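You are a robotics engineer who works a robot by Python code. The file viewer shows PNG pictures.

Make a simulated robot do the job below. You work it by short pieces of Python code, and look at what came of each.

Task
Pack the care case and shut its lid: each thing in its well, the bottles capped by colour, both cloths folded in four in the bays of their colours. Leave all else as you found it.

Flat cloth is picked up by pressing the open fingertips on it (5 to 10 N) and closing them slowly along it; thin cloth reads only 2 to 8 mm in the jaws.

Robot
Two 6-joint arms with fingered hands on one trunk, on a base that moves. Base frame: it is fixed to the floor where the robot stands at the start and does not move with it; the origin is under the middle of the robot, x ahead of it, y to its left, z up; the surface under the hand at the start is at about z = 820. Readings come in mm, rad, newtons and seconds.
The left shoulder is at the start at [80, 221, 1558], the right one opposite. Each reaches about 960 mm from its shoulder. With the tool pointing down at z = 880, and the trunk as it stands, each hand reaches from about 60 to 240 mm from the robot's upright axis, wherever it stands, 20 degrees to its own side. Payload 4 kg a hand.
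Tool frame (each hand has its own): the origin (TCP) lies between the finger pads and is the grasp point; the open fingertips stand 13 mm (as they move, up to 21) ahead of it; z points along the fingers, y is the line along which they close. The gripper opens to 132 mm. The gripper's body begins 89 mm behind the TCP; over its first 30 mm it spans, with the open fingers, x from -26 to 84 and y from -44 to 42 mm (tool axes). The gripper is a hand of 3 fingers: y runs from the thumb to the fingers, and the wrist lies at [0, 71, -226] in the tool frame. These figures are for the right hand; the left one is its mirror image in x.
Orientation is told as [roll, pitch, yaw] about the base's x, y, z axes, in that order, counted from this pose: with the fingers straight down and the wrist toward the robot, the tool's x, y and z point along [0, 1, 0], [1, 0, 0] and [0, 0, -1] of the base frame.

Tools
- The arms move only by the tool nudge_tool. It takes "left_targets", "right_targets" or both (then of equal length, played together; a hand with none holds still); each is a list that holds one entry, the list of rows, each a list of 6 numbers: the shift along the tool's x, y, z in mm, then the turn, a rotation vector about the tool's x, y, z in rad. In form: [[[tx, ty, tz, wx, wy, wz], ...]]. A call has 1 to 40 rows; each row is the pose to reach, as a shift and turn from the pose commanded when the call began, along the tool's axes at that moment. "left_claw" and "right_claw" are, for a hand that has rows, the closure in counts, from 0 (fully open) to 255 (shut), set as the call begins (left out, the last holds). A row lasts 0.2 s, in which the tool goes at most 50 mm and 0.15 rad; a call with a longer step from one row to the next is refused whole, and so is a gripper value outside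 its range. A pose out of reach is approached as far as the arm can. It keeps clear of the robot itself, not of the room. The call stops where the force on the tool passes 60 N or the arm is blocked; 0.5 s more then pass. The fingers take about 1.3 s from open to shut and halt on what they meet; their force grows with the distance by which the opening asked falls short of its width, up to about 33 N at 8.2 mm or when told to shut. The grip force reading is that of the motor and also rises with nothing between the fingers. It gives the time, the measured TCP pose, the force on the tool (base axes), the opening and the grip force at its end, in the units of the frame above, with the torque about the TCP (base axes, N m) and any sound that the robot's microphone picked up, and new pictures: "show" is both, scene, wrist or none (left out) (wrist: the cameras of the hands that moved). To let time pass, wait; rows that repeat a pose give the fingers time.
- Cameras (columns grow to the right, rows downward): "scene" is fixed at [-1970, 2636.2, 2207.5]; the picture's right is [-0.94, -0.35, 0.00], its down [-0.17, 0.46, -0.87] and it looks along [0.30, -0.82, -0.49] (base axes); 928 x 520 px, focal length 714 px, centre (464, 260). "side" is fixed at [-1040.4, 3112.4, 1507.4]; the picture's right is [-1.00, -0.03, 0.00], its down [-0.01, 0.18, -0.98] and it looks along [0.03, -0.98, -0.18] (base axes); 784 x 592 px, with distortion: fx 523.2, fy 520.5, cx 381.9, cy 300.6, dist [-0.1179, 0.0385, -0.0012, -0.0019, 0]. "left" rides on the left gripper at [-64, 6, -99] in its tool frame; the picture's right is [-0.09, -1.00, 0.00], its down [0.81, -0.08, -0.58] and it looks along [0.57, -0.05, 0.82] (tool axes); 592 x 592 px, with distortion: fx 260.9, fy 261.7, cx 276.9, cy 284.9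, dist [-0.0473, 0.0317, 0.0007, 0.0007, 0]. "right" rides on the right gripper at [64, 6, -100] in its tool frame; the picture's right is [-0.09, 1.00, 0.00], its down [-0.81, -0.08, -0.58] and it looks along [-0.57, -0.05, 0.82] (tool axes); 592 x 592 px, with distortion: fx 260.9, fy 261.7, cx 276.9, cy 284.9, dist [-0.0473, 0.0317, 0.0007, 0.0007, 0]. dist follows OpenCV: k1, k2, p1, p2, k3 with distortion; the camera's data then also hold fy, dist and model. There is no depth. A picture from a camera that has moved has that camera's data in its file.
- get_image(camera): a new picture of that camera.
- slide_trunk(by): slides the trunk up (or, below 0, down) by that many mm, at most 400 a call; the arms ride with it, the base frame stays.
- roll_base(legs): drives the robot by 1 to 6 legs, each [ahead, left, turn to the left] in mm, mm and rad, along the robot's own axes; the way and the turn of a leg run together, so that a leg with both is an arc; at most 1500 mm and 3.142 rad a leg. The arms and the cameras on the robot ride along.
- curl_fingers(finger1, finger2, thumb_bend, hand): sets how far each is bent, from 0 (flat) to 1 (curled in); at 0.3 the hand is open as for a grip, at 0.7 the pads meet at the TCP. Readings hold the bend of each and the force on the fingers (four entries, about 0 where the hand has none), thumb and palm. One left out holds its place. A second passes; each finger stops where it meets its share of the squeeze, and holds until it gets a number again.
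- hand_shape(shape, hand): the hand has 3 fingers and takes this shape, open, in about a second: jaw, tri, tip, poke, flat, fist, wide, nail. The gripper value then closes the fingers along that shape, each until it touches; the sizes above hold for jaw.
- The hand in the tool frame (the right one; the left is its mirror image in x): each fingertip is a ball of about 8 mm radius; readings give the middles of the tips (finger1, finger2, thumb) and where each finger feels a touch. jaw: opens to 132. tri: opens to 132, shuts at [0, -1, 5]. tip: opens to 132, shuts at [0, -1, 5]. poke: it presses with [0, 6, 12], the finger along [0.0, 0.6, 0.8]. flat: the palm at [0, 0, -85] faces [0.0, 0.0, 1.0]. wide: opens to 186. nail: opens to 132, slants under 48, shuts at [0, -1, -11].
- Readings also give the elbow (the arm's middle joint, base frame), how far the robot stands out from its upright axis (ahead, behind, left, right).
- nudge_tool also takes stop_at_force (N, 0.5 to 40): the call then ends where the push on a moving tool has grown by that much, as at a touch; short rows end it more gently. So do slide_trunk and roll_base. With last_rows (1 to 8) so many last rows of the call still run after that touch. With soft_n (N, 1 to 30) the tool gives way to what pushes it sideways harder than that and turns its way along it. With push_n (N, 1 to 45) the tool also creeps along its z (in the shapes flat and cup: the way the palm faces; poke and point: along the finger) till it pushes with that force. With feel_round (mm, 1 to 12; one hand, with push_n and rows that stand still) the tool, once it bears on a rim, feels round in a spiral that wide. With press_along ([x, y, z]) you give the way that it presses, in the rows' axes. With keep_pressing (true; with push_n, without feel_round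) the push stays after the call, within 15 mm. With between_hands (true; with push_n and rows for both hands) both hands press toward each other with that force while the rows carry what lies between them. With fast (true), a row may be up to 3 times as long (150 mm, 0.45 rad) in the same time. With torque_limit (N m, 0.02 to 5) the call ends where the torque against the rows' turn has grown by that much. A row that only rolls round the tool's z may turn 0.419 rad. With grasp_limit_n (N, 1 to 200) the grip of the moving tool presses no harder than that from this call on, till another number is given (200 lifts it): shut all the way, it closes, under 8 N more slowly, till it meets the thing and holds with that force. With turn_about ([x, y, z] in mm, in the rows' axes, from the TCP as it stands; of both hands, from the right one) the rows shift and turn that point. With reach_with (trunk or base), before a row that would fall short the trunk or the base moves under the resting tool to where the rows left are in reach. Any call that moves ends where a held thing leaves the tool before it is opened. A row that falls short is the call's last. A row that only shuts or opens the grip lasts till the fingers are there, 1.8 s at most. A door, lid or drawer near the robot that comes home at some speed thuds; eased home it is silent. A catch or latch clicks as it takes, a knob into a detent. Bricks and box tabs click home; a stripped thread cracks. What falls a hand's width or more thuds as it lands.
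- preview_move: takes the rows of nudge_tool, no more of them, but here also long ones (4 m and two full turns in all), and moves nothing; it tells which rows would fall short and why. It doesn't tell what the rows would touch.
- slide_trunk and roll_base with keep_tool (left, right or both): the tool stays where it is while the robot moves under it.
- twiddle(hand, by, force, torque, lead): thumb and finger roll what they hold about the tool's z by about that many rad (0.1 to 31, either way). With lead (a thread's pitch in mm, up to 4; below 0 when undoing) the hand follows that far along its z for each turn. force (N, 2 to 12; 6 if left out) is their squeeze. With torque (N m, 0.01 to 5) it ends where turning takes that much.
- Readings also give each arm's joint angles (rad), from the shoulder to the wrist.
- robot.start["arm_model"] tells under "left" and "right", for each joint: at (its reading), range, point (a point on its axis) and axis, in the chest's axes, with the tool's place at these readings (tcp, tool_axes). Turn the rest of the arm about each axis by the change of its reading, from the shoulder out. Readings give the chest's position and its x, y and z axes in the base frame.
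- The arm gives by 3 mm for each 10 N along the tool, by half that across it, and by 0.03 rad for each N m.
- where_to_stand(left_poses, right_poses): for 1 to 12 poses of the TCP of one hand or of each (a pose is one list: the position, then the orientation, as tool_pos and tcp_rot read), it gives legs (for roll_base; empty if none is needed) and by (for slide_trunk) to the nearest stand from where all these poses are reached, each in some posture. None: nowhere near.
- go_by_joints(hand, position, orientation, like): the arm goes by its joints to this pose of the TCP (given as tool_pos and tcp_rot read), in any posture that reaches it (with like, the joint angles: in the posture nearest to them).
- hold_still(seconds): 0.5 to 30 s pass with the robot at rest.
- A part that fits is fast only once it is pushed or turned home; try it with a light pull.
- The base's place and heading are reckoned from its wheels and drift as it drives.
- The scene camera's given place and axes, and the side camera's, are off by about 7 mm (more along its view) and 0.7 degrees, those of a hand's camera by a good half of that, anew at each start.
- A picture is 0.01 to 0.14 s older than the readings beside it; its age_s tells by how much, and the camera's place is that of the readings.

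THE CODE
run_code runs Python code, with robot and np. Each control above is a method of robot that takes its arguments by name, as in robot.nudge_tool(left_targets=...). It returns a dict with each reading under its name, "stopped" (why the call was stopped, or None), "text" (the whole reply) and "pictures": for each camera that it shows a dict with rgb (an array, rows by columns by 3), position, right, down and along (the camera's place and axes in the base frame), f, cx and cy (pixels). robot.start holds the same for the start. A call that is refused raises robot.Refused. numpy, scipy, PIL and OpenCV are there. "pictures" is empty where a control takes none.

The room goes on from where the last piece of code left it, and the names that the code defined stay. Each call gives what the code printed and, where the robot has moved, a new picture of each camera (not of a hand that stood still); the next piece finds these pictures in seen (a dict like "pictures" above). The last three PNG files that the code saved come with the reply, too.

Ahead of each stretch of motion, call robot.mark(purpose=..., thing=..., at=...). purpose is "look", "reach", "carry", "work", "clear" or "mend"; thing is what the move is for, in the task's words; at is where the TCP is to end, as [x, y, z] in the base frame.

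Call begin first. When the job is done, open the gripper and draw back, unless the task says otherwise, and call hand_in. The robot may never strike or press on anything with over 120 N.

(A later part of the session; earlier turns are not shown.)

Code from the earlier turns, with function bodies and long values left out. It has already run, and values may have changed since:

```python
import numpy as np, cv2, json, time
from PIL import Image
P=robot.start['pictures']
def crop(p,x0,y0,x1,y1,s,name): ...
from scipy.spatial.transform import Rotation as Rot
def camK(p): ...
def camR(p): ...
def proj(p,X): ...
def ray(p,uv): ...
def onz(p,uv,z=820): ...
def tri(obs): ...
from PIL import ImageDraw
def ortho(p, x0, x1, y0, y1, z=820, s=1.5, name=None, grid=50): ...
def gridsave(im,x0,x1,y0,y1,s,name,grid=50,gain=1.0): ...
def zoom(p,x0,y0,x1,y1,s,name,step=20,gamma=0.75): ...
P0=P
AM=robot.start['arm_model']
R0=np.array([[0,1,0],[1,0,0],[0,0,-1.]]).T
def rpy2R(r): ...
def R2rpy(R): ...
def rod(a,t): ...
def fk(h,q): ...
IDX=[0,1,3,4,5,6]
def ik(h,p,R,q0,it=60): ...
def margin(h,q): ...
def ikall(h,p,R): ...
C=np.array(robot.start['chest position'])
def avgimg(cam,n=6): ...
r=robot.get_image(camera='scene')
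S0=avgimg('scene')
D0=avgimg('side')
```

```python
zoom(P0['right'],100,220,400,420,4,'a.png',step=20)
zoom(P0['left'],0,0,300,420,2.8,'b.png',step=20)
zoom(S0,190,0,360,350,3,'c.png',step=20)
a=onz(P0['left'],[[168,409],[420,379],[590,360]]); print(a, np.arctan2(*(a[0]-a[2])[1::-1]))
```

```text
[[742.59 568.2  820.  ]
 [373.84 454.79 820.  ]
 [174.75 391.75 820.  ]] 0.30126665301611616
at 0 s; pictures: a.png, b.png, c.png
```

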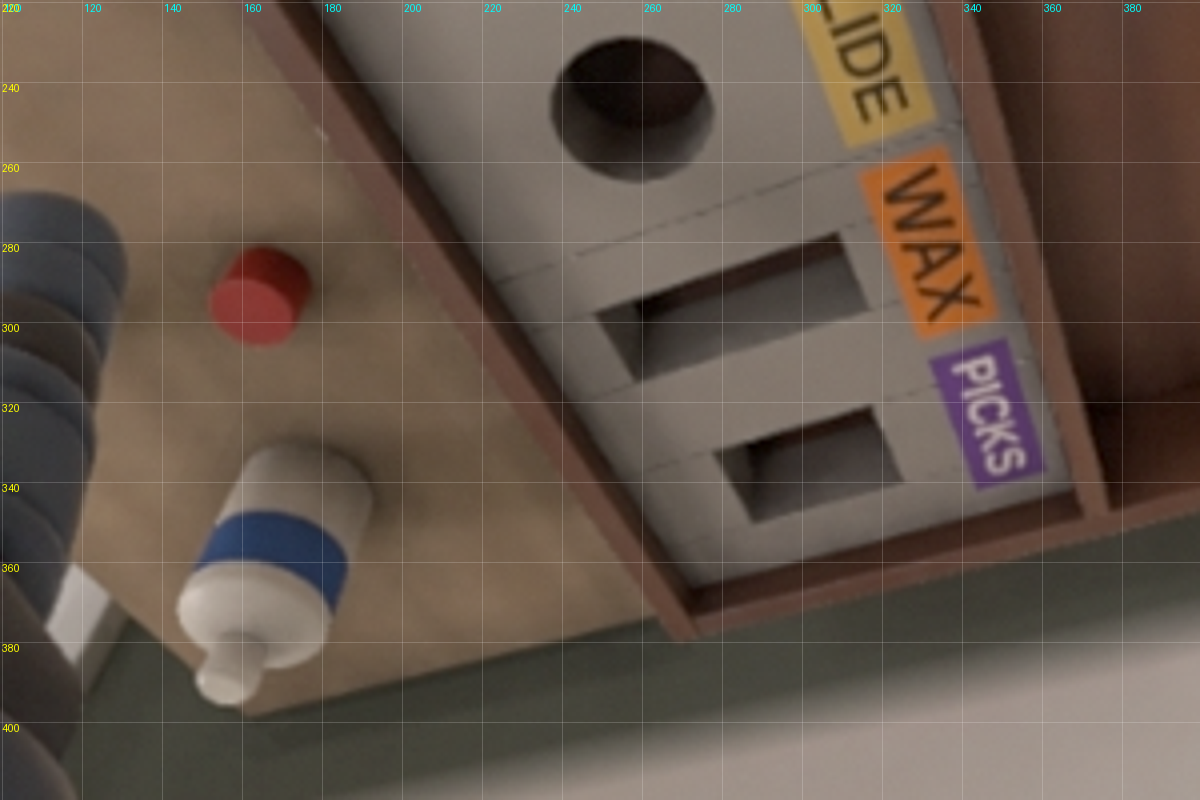

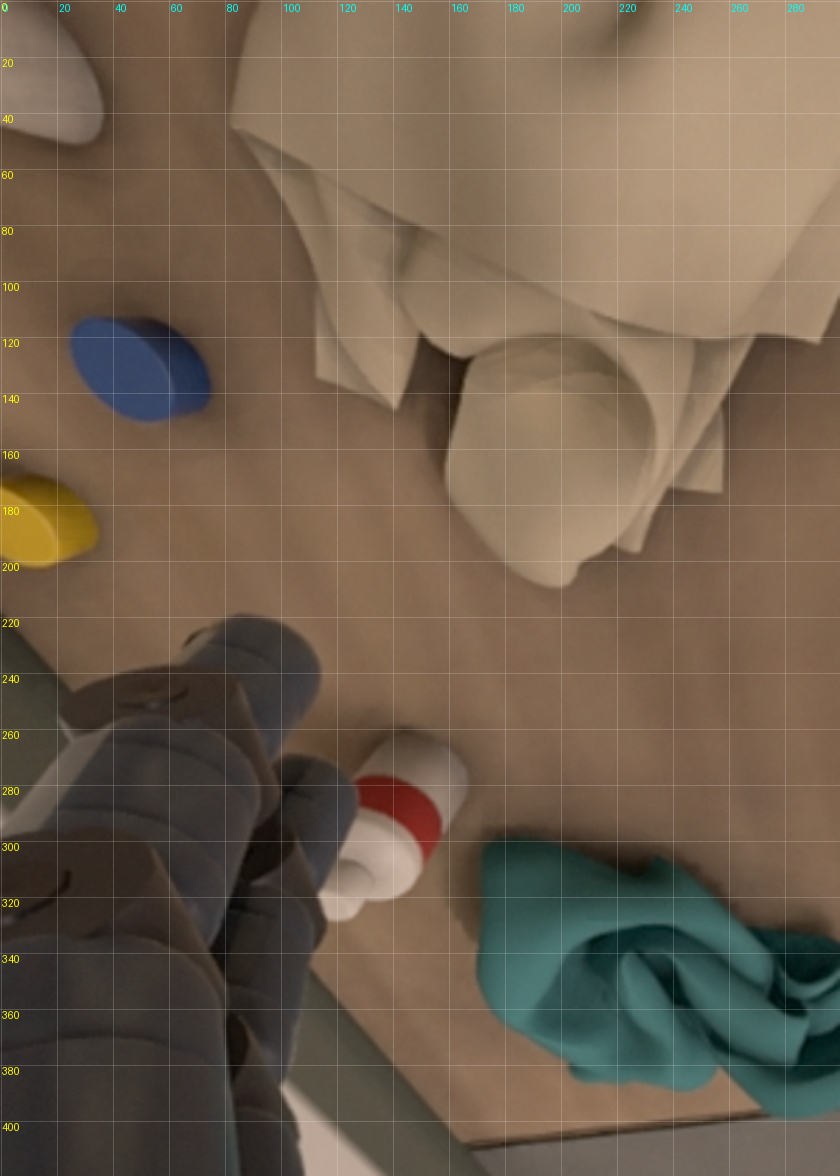

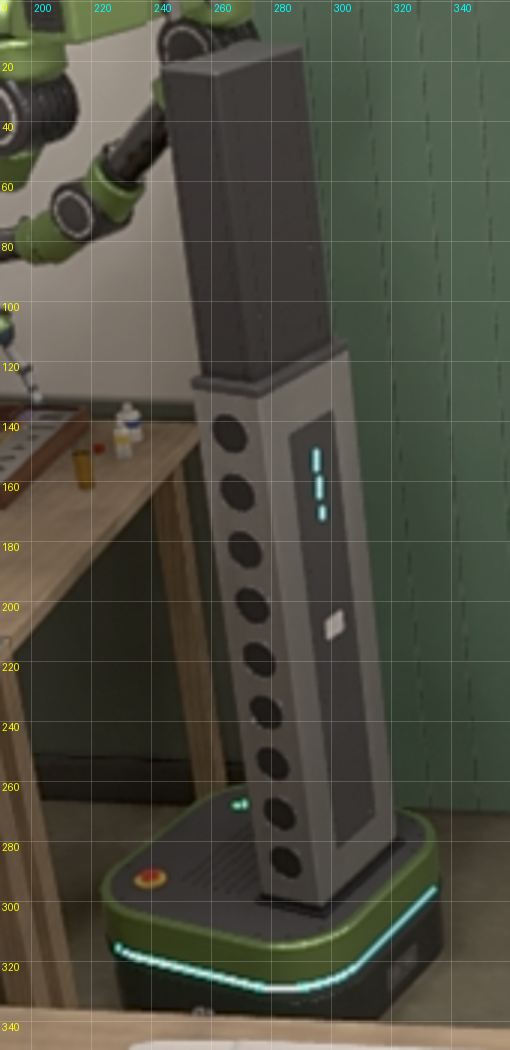

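```python
TH=0.300
def Rz(t): return rod([0,0,1],t)
def Rx(t): return rod([1,0,0],t)
def Ry(t): return rod([0,1,0],t)
RB=Rz(TH); TB=np.zeros(3)   # bench frame (u,v,z) -> base frame
def b2w(p): return RB@np.array(p,float)+TB
def w2b(p): return RB.T@(np.array(p,float)-TB)
def B(p):
    q=dict(p); q['position']=w2b(p['position'])
    for k in('right','down','along'): q[k]=RB.T@p[k]
    return q
S=dict(robot.start)
def upd(r):
    for k,v in r.items():
        if k not in('pictures',): S[k]=v
    return r
def cur(h): return w2b(S[h+'_tool_pos']), RB.T@rpy2R(S[h+'_tcp_rot'])
def O(yaw,tu=0,tv=0):
    # yaw in deg; tu: fingers lean toward +u; tv: fingers lean toward +v
    return Ry(-np.radians(tu))@Rx(np.radians(tv))@Rz(np.radians(yaw))@R0
CMD={h:cur(h) for h in('left','right')}
def sync(*hs):
    for h in (hs or ('left','right')): CMD[h]=cur(h)
def chest():
    return w2b(S['chest position']), RB.T@np.array(S['chest axes']).T
from scipy.spatial.transform import Slerp
def densify(start,wps,step=40,astep=0.125,rnd=30,n=None):
    pts=[start]+[(np.array(p,float),R) for p,R in wps]
    Ps=[];Qs=[]
    for (p0,Ra),(p1,Rb) in zip(pts[:-1],pts[1:]):
        rv=Rot.from_matrix(Ra.T@Rb).as_rotvec()
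        L=max(np.linalg.norm(p1-p0)/step,np.linalg.norm(rv)/astep); m=max(1,int(np.ceil(L*20)))
        for k in range(m):
            Ps.append(p0+(p1-p0)*k/m); Qs.append(Rot.from_matrix(Ra@Rot.from_rotvec(rv*k/m).as_matrix()).as_quat())
    Ps.append(pts[-1][0]);Qs.append(Rot.from_matrix(pts[-1][1]).as_quat())
    Ps=np.array(Ps);Qs=np.array(Qs)
    for i in range(1,len(Qs)):
        if Qs[i]@Qs[i-1]<0: Qs[i]*=-1
    w=int(20*rnd/step)
    if w>0 and len(wps)>1:
        A=np.c_[Ps,Qs]; N=len(A); Bm=A.copy()
        for i in range(N):
            k=min(w,i,N-1-i); Bm[i]=A[i-k:i+k+1].mean(0)
        Ps=Bm[:,:3];Qs=Bm[:,3:]/np.linalg.norm(Bm[:,3:],axis=1,keepdims=True)
    return Ps,Qs
def sample(Ps,Qs,n,ease=True):
    N=len(Ps)-1
    wt=np.ones(n)
    if ease and n>=4: wt[0]=0.6; wt[-1]=0.35; wt[-2]=0.75
    s=np.cumsum(wt)/wt.sum()*N
    out=[]
    for t in s:
        i=min(int(t),N-1); f=t-i
        q=Qs[i]*(1-f)+Qs[i+1]*f
        out.append((Ps[i]*(1-f)+Ps[i+1]*f,Rot.from_quat(q).as_matrix()))
    return out
def plan(left=None,right=None,step=40,astep=0.125,rnd=30,n=None,ease=True):
    D={h:densify(CMD[h],w,step,astep,rnd) for h,w in(('left',left),('right',right)) if w}
    if n is None:
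        n=max(int(np.ceil((len(d[0])-1)/20)) for d in D.values())
        if ease and n>=3: n+=2
    return {h:sample(*d,n,ease) for h,d in D.items()}
def torows(h,poses):
    p0,Ra=CMD[h]
    return [[*map(float,Ra.T@(p-p0)),*map(float,Rot.from_matrix(Ra.T@R).as_rotvec())] for p,R in poses]
def track(h,poses,q0=None,ch=None):
    c,Rc=ch or chest(); q=np.array(S[h+'_joint angles'] if q0 is None else q0,float); out=[]
    for p,R in poses:
        q,e=ik(h,Rc.T@(p-c),Rc.T@R,q); out.append((q.copy(),e))
    return out
def spheres(h,q,ch=None,op=132):
    c,Rc=ch or chest(); p,R,pts,_=fk(h,q); p=c+Rc@p; R=Rc@R; pts=c+pts@Rc.T
    sx=1 if h=='right' else -1; y=op/2+8; out=[]
    for f in np.linspace(0,1,6):
        for x,sg in((12,1),(-12,1),(0,-1)):
            yy=y*(1-f)+30*f+(1-op/132)*12*np.sin(np.pi*f)
            out.append(('fing',p+R@np.array([x,sg*yy,5-105*f]),9+6*f))
    out+= [('body',p+R@np.array([0,0,-125]),45),('cam',p+R@np.array([64*sx,6,-112]),27),('flange',p+R@np.array([0,30,-176]),42),('wrist',pts[5],58)]
    for f in np.linspace(0,1,7): out.append(('fore',pts[3]*(1-f)+pts[5]*f,62-14*f))
    for f in np.linspace(0,1,6): out.append(('upper',pts[1]*(1-f)+pts[3]*f,68))
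    return out
OBS={'bench':([235,-605,700],[885,2000,820]),'backwall':([890,-2000,0],[2000,2000,3000]),'rightwall':([-2000,-2000,0],[2000,-615,3000]),
     'case':([420,-590,820],[720,-170,872]),'lid':([700,-590,820],[860,-170,1170])}
def check(pl,op=132,verbose=True,skip=()):
    res={}
    for h,poses in pl.items():
        tr=track(h,poses); worst={}
        for i,(q,e) in enumerate(tr):
            for nm,c,r in spheres(h,q,op=op):
                for on,(lo,hi) in OBS.items():
                    if on in skip: continue
                    d=np.linalg.norm(np.maximum(np.maximum(np.array(lo)-c,c-np.array(hi)),0))-r
                    if on not in worst or d<worst[on][0]: worst[on]=(round(d),nm,i)
        qs=np.array([q for q,e in tr]); dq=np.abs(np.diff(np.vstack([S[h+'_joint angles'],qs]),axis=0)).max()
        res[h]=tr
        if verbose: print(h,len(tr),'rows; ikerr %.3f'%max(e for q,e in tr),'margin %.2f'%min(margin(h,q) for q in qs),'dq %.2f'%dq,'qend',qs[-1][IDX],{k:v for k,v in worst.items() if v[0]<80})
    if len(pl)>=1 and verbose:
        n=len(next(iter(pl.values()))); best=(1e9,)
        for i in range(n):
            A=[spheres(h,res[h][i][0] if h in res else np.array(S[h+'_joint angles']),op=op) for h in('left','right')]
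            Ca=np.array([c for _,c,_ in A[0]]);Cb=np.array([c for _,c,_ in A[1]]);ra=np.array([r for *_,r in A[0]]);rb=np.array([r for *_,r in A[1]])
            Dm=np.linalg.norm(Ca[:,None]-Cb[None],axis=2)-ra[:,None]-rb[None]; a,b=np.unravel_index(Dm.argmin(),Dm.shape)
            if Dm.min()<best[0]: best=(round(Dm.min()),A[0][a][0],A[1][b][0],i)
        print(' arm-arm',best)
    return res
def preview(pl):
    r=robot.preview_move(**{h+'_targets':[torows(h,p)] for h,p in pl.items()}); print(r['text']); return r
def status(hs=('left','right')):
    for h in hs:
        p,R=cur(h); print(h,'pos',p.round(1),'rpy',np.degrees(R2rpy(R)).round(1),'F',(RB.T@np.array(S[h+'_wrist_force'])).round(1),'M',(RB.T@np.array(S[h+'_moment'])).round(2),'w',S[h+'_gripper_width'],'gf',S[h+'_grasp_force'],'dcmd',(p-CMD[h][0]).round(1))
def run(pl,lc=None,rc=None,hold=0,quiet=False,**kw):
    pl={h:list(p)+[p[-1]]*hold for h,p in pl.items()}
    n=len(next(iter(pl.values()))); i=0
    while i<n:
        j=min(n,i+40)
        a={h+'_targets':[torows(h,p[i:j])] for h,p in pl.items()}
        if lc is not None and i==0: a['left_claw']=int(lc)
        if rc is not None and i==0: a['right_claw']=int(rc)
        r=upd(robot.nudge_tool(**a,**kw))
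        for h in pl: CMD[h]=pl[h][j-1]
        if r['stopped']:
            print('STOPPED:',r['stopped']); sync(*pl); break
        i=j
    extra=[l for l in r['text'].split('\n') if not any(l.startswith(k) for k in('left_','right_','clock','trunk travel','robot x','stands out','chest'))]
    if extra: print('  >',' | '.join(extra))
    if not quiet: status(list(pl))
    return r
def mark(purpose,thing,at): robot.mark(purpose=purpose,thing=thing,at=[float(round(x,1)) for x in b2w(at)])
def claw(w): return int(np.clip(round(255*(1-w/132)),0,255))
status()
for n,p,uv,z in(('redcap',P0['right'],(166,289),820),('bluebot',P0['right'],(177,342),820),('bluecap',P0['left'],(57,133),820),('yelcap',P0['left'],(16,185),820),('redbot',P0['left'],(150,275),820),('corner',P0['right'],(161,399),820),('casecorner',P0['right'],(271,380),870),('cornerL',P0['left'],(168,409),820),('wall',P0['right'],(300,394),870)):
    print(n,onz(B(p),uv,z))
pl=plan(left=[([620,60,990],O(-35)),([470,150,1090],O(-73,-10))],right=[([500,-380,990],O(30)),([380,-340,1090],O(73,-10))])
check(pl); preview(pl)
```

```text
left pos [639.1  33.7 942. ] rpy [ -0.1  -0.1 -17.1] F [0.  0.4 0.5] M [ 0.   -0.02 -0.02] w 131.9 gf 0.0 dcmd [0. 0. 0.]
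right pos [ 509.1 -388.4  942.5] rpy [ -0.1   0.1 -17.2] F [-0.1 -0.4 -0.2] M [ 0.    0.   -0.01] w 131.6 gf 0.1 dcmd [0. 0. 0.]
redcap [ 362.12 -434.39  820.  ]
bluebot [ 325.43 -506.69  820.  ]
bluecap [790.48 -47.22 820.  ]
yelcap [849.22 -21.19 820.  ]
redbot [782.47  83.78 820.  ]
corner [ 228.01 -602.85  820.  ]
casecorner [ 432.16 -555.67  870.  ]
cornerL [877.33 323.37 820.  ]
wall [ 452.43 -592.75  870.  ]
left 15 rows; ikerr 0.580 margin 0.00 dq 0.14 qend [ 0.    0.14  1.94 -0.89 -2.01 -1.64] {}
right 15 rows; ikerr 0.197 margin 0.00 dq 0.16 qend [-0.22  0.18  1.83 -0.87 -2.01 -1.87] {'case': (60, 'fing', 0), 'lid': (64, 'wrist', 0)}
 arm-arm (235, 'wrist', 'wrist', 14)
left hand would fall short: row 1, 2, 3, 4, 5, 6, 7, 8, 9, 10, 11, 12, 13, 14, 15 (row 1: joint 5 at its end (1 is at the shoulder); short by 8.0 mm and 0.035 rad; no clear posture reaches the last pose from here; it does with the base 0.0 mm ahead and -300.0 to the left; with reach_with the robot looks for a place from which the rows are in reach)
right hand would fall short: row 1, 2, 3, 4, 5, 6, 7, 8, 9, 10, 11, 12, 13, 14, 15 (row 1: joint 5 at its end (1 is at the shoulder); short by 4.0 mm and 0.052 rad; no clear posture reaches the last pose from here; it does with the base 0.0 mm ahead and 100.0 to the left; it does with the tool turned by [0.0, -0.262, 0.017] rad about the base axes; with reach_with the robot looks for a place from which the rows are in reach)
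left fingertips at the last pose, as now bent (base frame): [[433.0, 214.0, 1085.0], [453.0, 227.0, 1081.0], [360.0, 344.0, 1091.0]]
right fingertips at the last pose, as now bent (base frame): [[447.0, -139.0, 1084.0], [471.0, -139.0, 1081.0], [460.0, -288.0, 1091.0]]
at 0 s; pictures: scene, side
```

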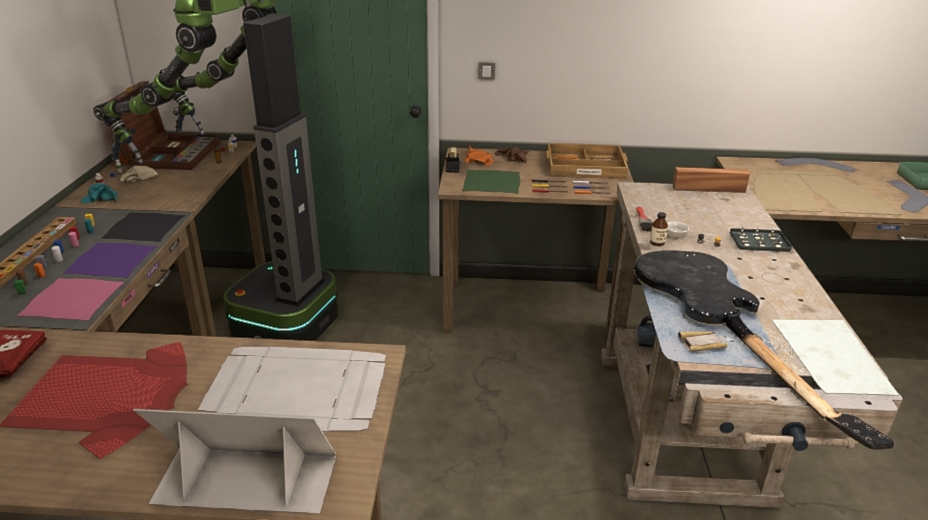

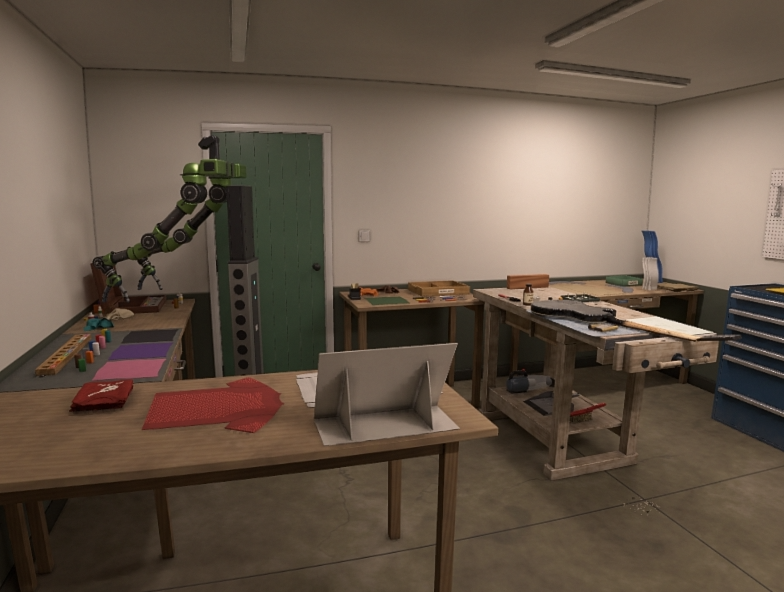

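```python
def qguess(h,yaw):
    s=1 if h=='right' else -1
    y=np.radians(yaw)
    return np.array([0,0.2,0,1.2,-0.5*np.sin(y),-1.3,-s*0.85*y*s]) if h=='right' else np.array([0,0.2,0,1.2,0.5*np.sin(y),-1.3,0.85*y])
for yaw in (45,70,90,115,135,160):
    print('yaw',yaw)
    for dz in (-730,-650,-570,-490,-410,-330):
        ok=[]
        for x in range(150,900,25):
            q,e=ik('right',np.array([x,-220,dz]),O(yaw),qguess('right',yaw),30)
            if e<2e-3 and margin('right',q)>0.05: ok.append(x)
        print('  dz',dz,(ok[0],ok[-1]) if ok else None)
```

```text
yaw 45
  dz -730 (150, 525)
  dz -650 (550, 600)
  dz -570 (650, 650)
  dz -490 None
  dz -410 None
  dz -330 None
yaw 70
  dz -730 (150, 550)
  dz -650 (150, 625)
  dz -570 (550, 675)
  dz -490 (675, 700)
  dz -410 (725, 725)
  dz -330 None
yaw 90
  dz -730 (150, 575)
  dz -650 (150, 650)
  dz -570 (175, 700)
  dz -490 (550, 725)
  dz -410 (650, 750)
  dz -330 (725, 775)
yaw 115
  dz -730 (150, 600)
  dz -650 (150, 675)
  dz -570 (150, 725)
  dz -490 (225, 750)
  dz -410 (425, 775)
  dz -330 (600, 800)
yaw 135
  dz -730 (150, 625)
  dz -650 (150, 700)
  dz -570 (150, 750)
  dz -490 (250, 775)
  dz -410 (350, 800)
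  dz -330 (500, 825)
yaw 160
  dz -730 (150, 650)
  dz -650 (150, 700)
  dz -570 (150, 750)
  dz -490 (275, 800)
  dz -410 (375, 825)
  dz -330 (425, 850)
at 0 s; pictures: none, as the robot has not moved
```

```python
pl=plan(left=[([625,38,942],O(-60)),([540,55,1015],O(-132))],right=[([495,-382,942],O(26)),([360,-350,1015],O(98))],astep=0.135)
check(pl); r=preview(pl)
```

```text
left 17 rows; ikerr 0.000 margin 0.00 dq 0.14 qend [-0.18  0.05  1.79 -0.67 -1.62 -1.93] {}
right 17 rows; ikerr 0.000 margin 0.00 dq 0.14 qend [-0.17 -0.09  1.95 -0.67 -1.62 -1.96] {'case': (56, 'fing', 0), 'lid': (65, 'wrist', 0)}
 arm-arm (185, 'wrist', 'wrist', 12)
right hand would fall short: row 3 (row 3: joint 5 at its end (1 is at the shoulder); short by 4.0 mm and 0.122 rad; another posture of the arm reaches the last pose; with reach_with the robot looks for a place from which the rows are in reach)
left fingertips at the last pose, as now bent (base frame): [[455.0, 150.0, 1012.0], [477.0, 140.0, 1012.0], [529.0, 280.0, 1013.0]]
right fingertips at the last pose, as now bent (base frame): [[402.0, -166.0, 1011.0], [424.0, -156.0, 1011.0], [476.0, -296.0, 1012.0]]
at 0 s; pictures: scene, side
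```

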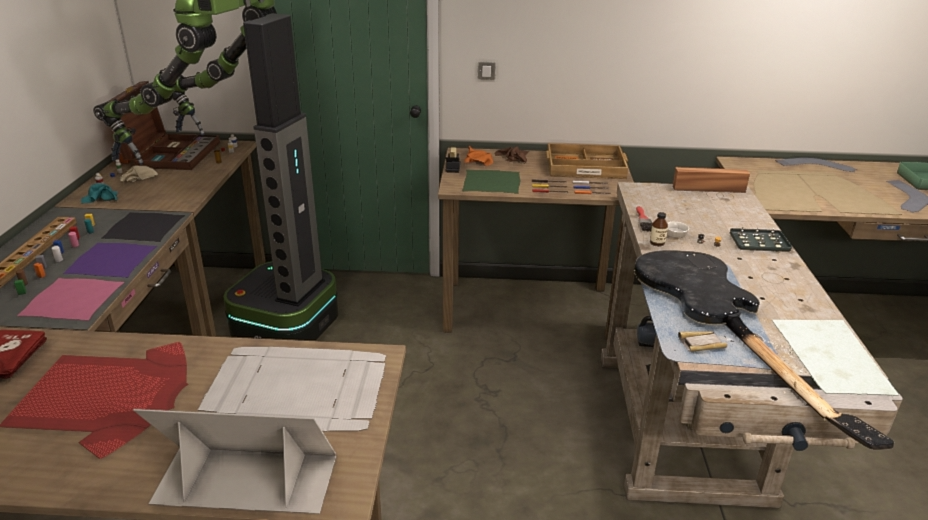

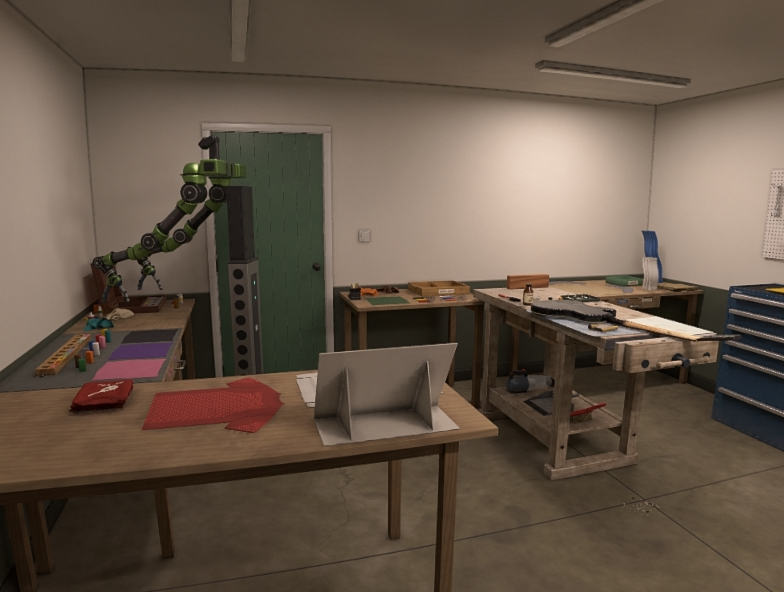

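```python
pl=plan(left=[([630,38,948],O(-60,7)),([540,55,1015],O(-132))],right=[([498,-382,948],O(26,7)),([360,-350,1015],O(98))],astep=0.135)
check(pl); r=preview(pl)
if 'short' not in r['text']:
    mark('look','the care case and the things to pack',[540,55,1015])
    run(pl)
```

```text
left 18 rows; ikerr 0.013 margin 0.00 dq 0.13 qend [-0.18  0.05  1.79 -0.67 -1.62 -1.93] {}
right 18 rows; ikerr 0.016 margin 0.00 dq 0.13 qend [-0.17 -0.09  1.95 -0.67 -1.62 -1.96] {'case': (54, 'fing', 2), 'lid': (67, 'wrist', 0)}
 arm-arm (192, 'wrist', 'wrist', 13)
left hand would fall short: row 2, 3, 4 (row 2: joint 5 at its end (1 is at the shoulder); short by 3.0 mm and 0.122 rad; another posture of the arm reaches the last pose; with reach_with the robot looks for a place from which the rows are in reach)
right hand would fall short: row 2, 3, 4 (row 2: joint 5 at its end (1 is at the shoulder); short by 4.0 mm and 0.122 rad; another posture of the arm reaches the last pose; with reach_with the robot looks for a place from which the rows are in reach)
left fingertips at the last pose, as now bent (base frame): [[455.0, 150.0, 1012.0], [477.0, 140.0, 1012.0], [529.0, 280.0, 1013.0]]
right fingertips at the last pose, as now bent (base frame): [[402.0, -166.0, 1011.0], [424.0, -156.0, 1011.0], [476.0, -296.0, 1012.0]]
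at 0 s; pictures: scene, side
```

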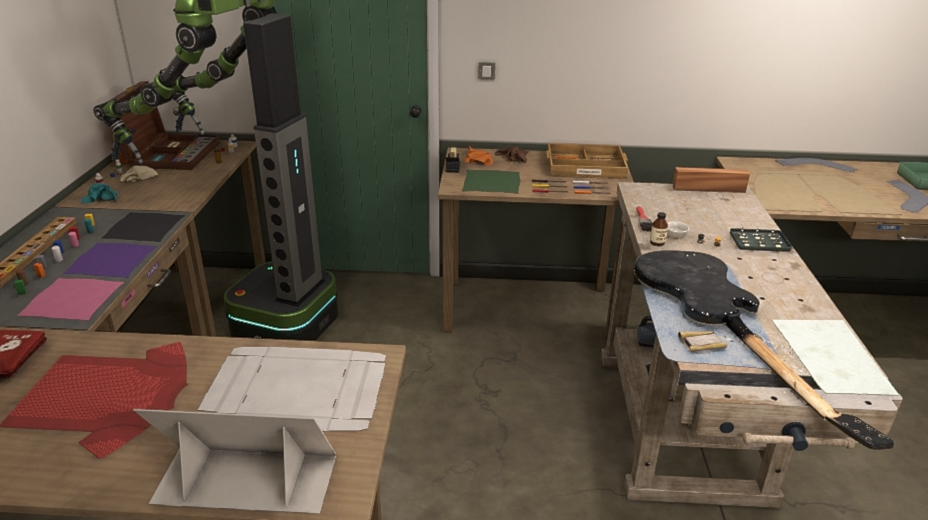

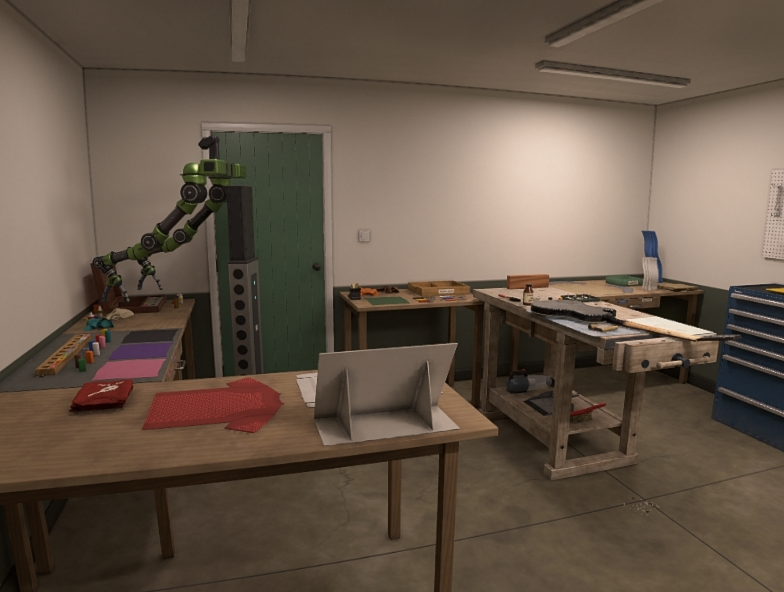

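```python
pl=plan(left=[([656,28,940],O(-60)),([540,55,1015],O(-132))],right=[([526,-394,940],O(26)),([360,-350,1015],O(98))],astep=0.135)
res=check(pl); r=preview(pl)
print([round(q[5],2) for q,e in res['right']])
if 'short' not in r['text']:
    mark('look','the care case and the things to pack',[540,55,1015])
    run(pl)
```

```text
left 17 rows; ikerr 0.000 margin 0.03 dq 0.18 qend [-0.18  0.05  1.79 -0.67 -1.62 -1.93] {}
right 17 rows; ikerr 0.000 margin 0.04 dq 0.21 qend [-0.17 -0.09  1.95 -0.67 -1.62 -1.96] {'case': (55, 'fing', 5), 'lid': (52, 'wrist', 4)}
 arm-arm (185, 'wrist', 'wrist', 11)
every row is in reach
left fingertips at the last pose, as now bent (base frame): [[455.0, 150.0, 1012.0], [477.0, 140.0, 1012.0], [529.0, 280.0, 1013.0]]
right fingertips at the last pose, as now bent (base frame): [[402.0, -166.0, 1011.0], [424.0, -156.0, 1011.0], [476.0, -296.0, 1012.0]]
[np.float64(-1.97), np.float64(-1.95), np.float64(-1.92), np.float64(-1.89), np.float64(-1.86), np.float64(-1.85), np.float64(-1.89), np.float64(-1.92), np.float64(-1.92), np.float64(-1.9), np.float64(-1.87), np.float64(-1.83), np.float64(-1.79), np.float64(-1.74), np.float64(-1.68), np.float64(-1.64), np.float64(-1.62)]
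  > left joints allow a turn about the tool's z of: [1.047, -0.524] | right joints allow a turn about the tool's z of: [0.524, -0.873]
left pos [ 537.4   54.4 1016.1] rpy [  -0.3    0.  -131.8] F [ 0.6 -0.5  0.5] M [ 0.   -0.02  0.  ] w 131.9 gf 0.0 dcmd [-2.6 -0.6  1.1]
right pos [ 355.8 -348.9 1016.2] rpy [-0.2 -0.2 97.9] F [0.3 0.1 0.2] M [0.02 0.   0.  ] w 131.6 gf 0.0 dcmd [-4.2  1.1  1.2]
at 5 s; pictures: scene, right, left, side
```

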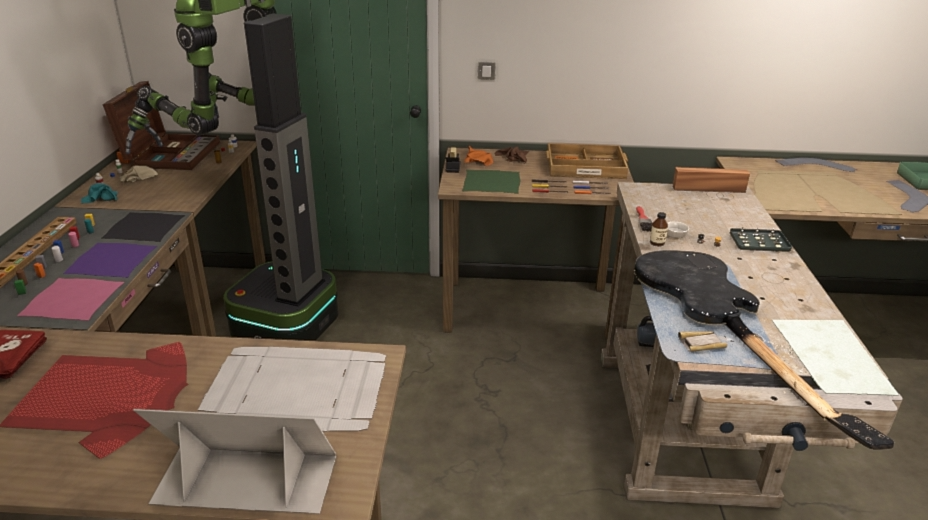

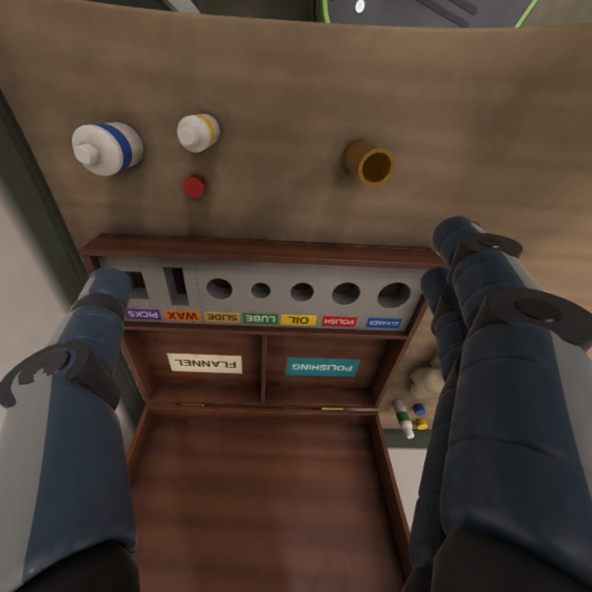

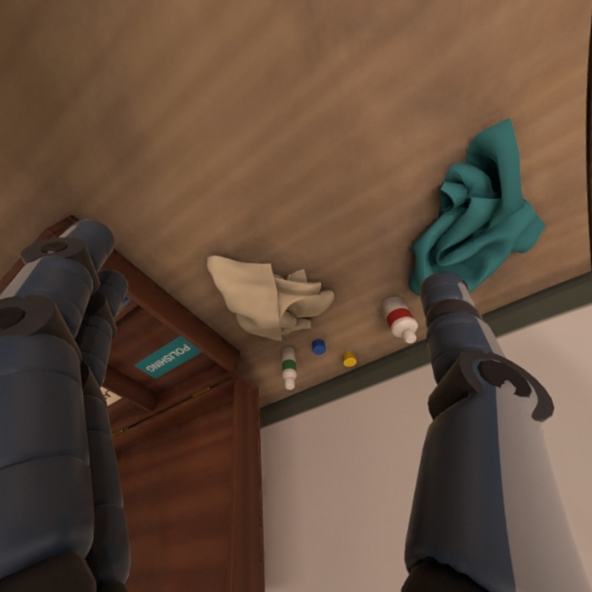

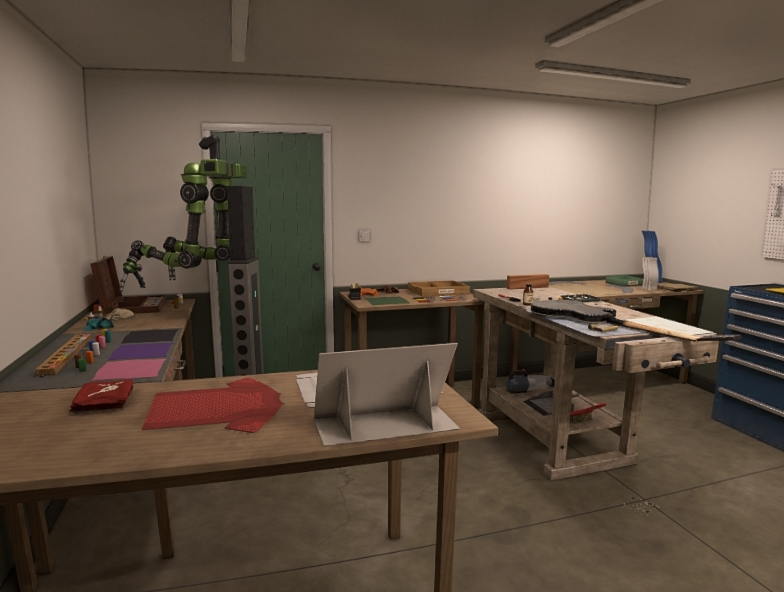

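```python
def snap(cam,n=4): return B(avgimg(cam,n))
L1=snap('left'); R1=snap('right'); S1=snap('scene',8); D1=snap('side',8)
L0=B(P0['left']); Rr0=B(P0['right'])
zoom(R1,50,90,450,450,3,'a.png')
zoom(L1,190,100,570,430,3,'b.png')
zoom(D1,75,245,165,335,11,'c.png',step=10)
```

```text
at 5 s; pictures: a.png, b.png, c.png
```

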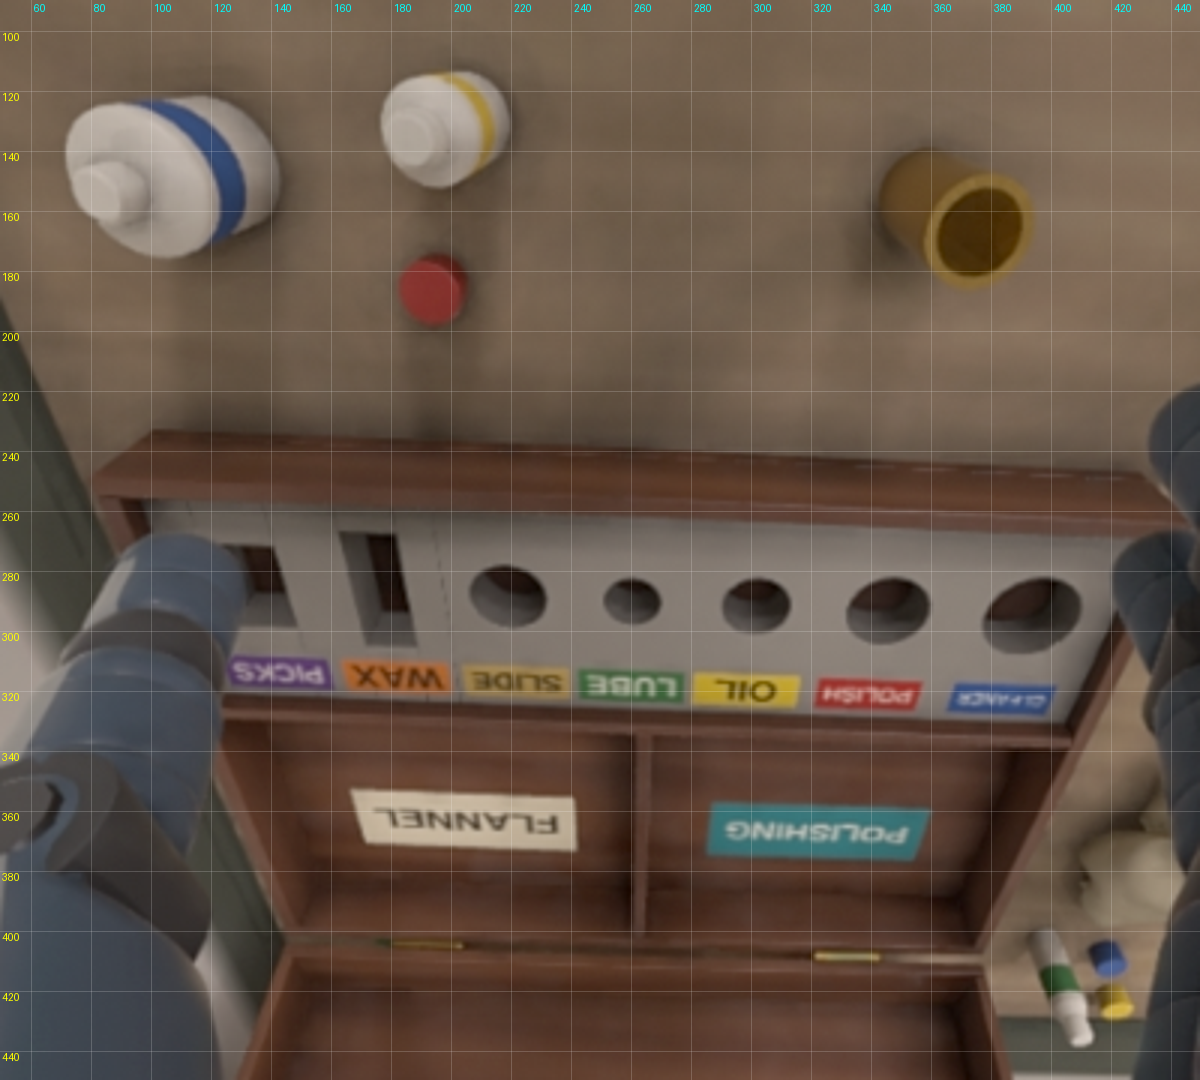

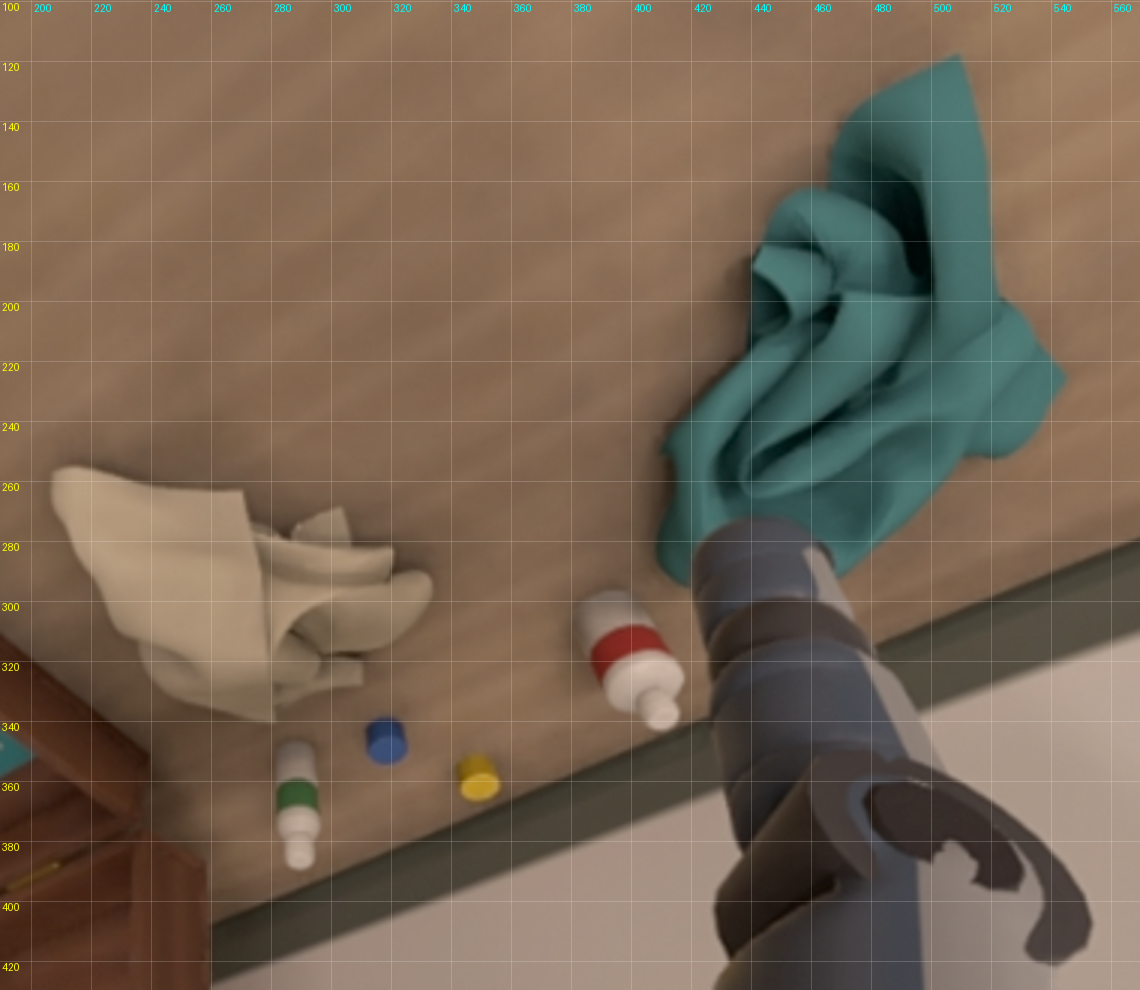

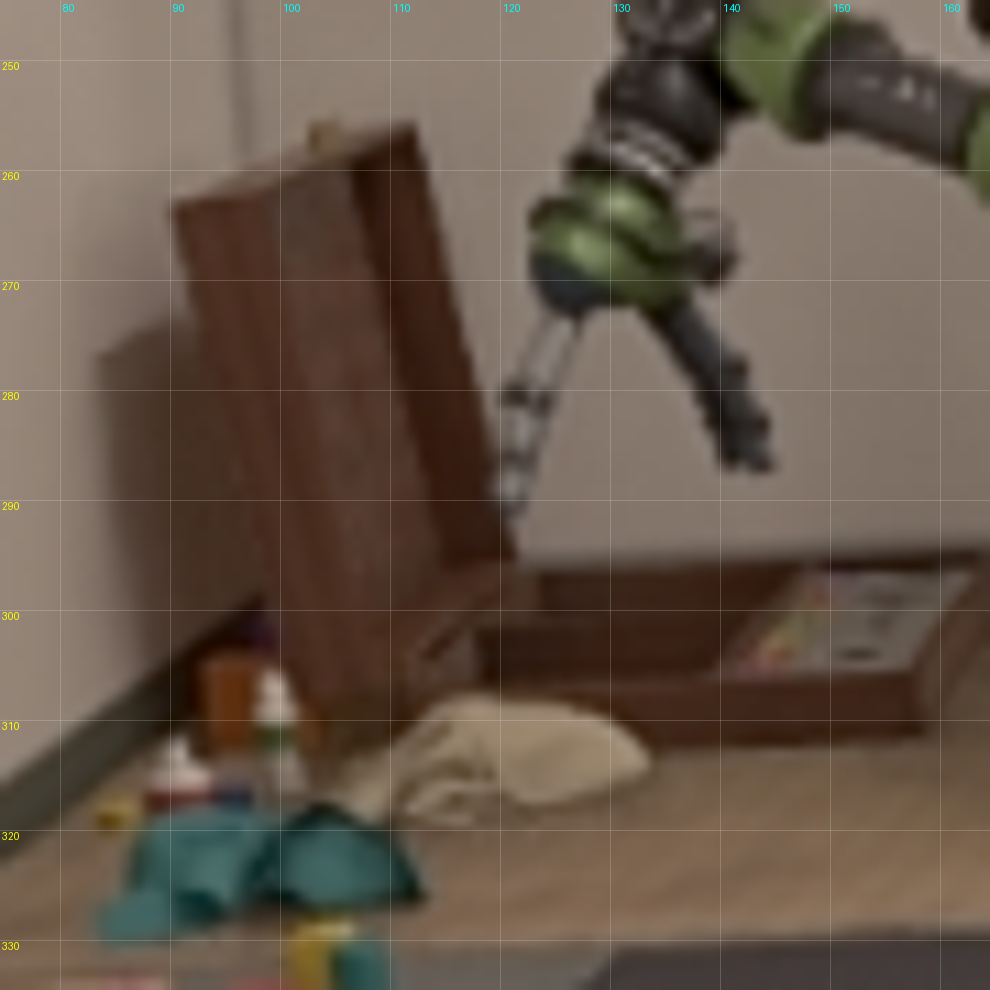

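```python
def Z(x0,y0,s): return lambda a,b:(a/s+x0-0.5,b/s+y0-0.5)
a=Z(100,220,4); b=Z(50,90,3)
for n,u0,u1 in(('redcap top',a(255,311),b(431,293)),('blue neck',a(228,680),b(97,194)),('wax fl',a(596,314),b(398,533)),('wax bl',a(838,232),b(417,647)),('wax br',a(871,310),b(366,645)),('wax fr',a(637,381),b(340,532)),('picks fl',a(713,451),b(274,546)),('picks bl',a(871,405),b(298,627)),('case corner',a(688,641),b(92,481)),('slide well',a(632,108),b(508,596)),('flannel lab',(446,137),b(577,797)),('flannel lab2',(524,105),b(577,850))):
    print(n,*tri([(Rr0,u0),(R1,u1)]))
a=Z(0,0,2.8); c=Z(190,100,3)
for n,u0,u1 in(('bluecap top',a(122,368),c(387,749)),('yelcap top',a(12,524),c(480,787)),('red neck',a(338,905),c(662,715)),('cloth corner',a(820,343),c(244,491)),('cloth corner2',a(232,128),c(275,721))):
    print(n,*tri([(L0,u0),(L1,u1)]))
for n,u0,u1 in(('bluecap top',c(387,749),b(1110,964)),('yelcap top',c(480,787),b(1117,1008)),('green neck',c(300,860),b(1080,1040)),('hinge L',c(137,826),b(988,955))):
    print(n,*tri([(L1,u0),(R1,u1)]))
ortho(R1,400,760,-600,-130,z=857,s=2.5,name='a.png',grid=20)
ortho(L1,480,920,-200,340,z=822,s=2.2,name='b.png',grid=50)
```

```text
redcap top [ 367.79 -434.06  838.83] [[0.6, 0.9], [1.0, -0.2]]
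blue neck [ 331.07 -502.23  891.04] [[0.7, 1.4], [2.2, -0.6]]
wax fl [ 453.91 -454.11  857.63] [[0.4, 0.6], [0.5, -0.2]]
wax bl [ 510.94 -454.89  857.24] [[0.8, 1.3], [0.9, -0.5]]
wax br [ 511.12 -477.27  857.08] [[0.6, 0.9], [0.7, -0.4]]
wax fr [ 454.07 -476.24  857.62] [[0.6, 1.0], [0.9, -0.4]]
picks fl [ 461.77 -504.19  857.45] [[0.5, 0.8], [0.7, -0.4]]
picks bl [ 502.53 -504.67  857.08] [[0.5, 0.8], [0.6, -0.4]]
case corner [ 431.01 -559.32  866.79] [[-0.1, -0.2], [-0.2, 0.1]]
slide well [ 482.6  -412.8   856.54] [[1.3, 2.1], [1.5, -0.5]]
flannel lab [ 635.44 -393.84  833.16] [[0.3, 0.6], [0.2, -0.1]]
flannel lab2 [ 682.59 -395.07  832.86] [[0.6, 1.4], [0.5, -0.2]]
bluecap top [794.38 -50.39 824.75] [[1.2, -1.3], [0.7, 0.5]]
yelcap top [848.27 -22.61 829.52] [[1.3, -0.9], [0.5, 0.5]]
red neck [777.15  83.83 890.03] [[1.5, -1.4], [0.9, 1.0]]
cloth corner [617.16 -16.96 821.91] [[-0.8, 1.5], [-0.8, -0.1]]
cloth corner2 [734.8  -83.45 829.81] [[0.5, -1.9], [0.6, 0.2]]
bluecap top [779.27 -44.41 840.39] [[0.2, 1.4], [0.2, -1.1]]
yelcap top [834.96 -19.12 841.37] [[0.3, 1.4], [0.1, -1.1]]
green neck [765.48 -92.77 894.65] [[0.3, 2.0], [0.1, -1.7]]
hinge L [ 715.18 -156.29  874.23] [[0.0, 0.1], [0.0, -0.1]]
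at 5 s; pictures: a.png, b.png
```

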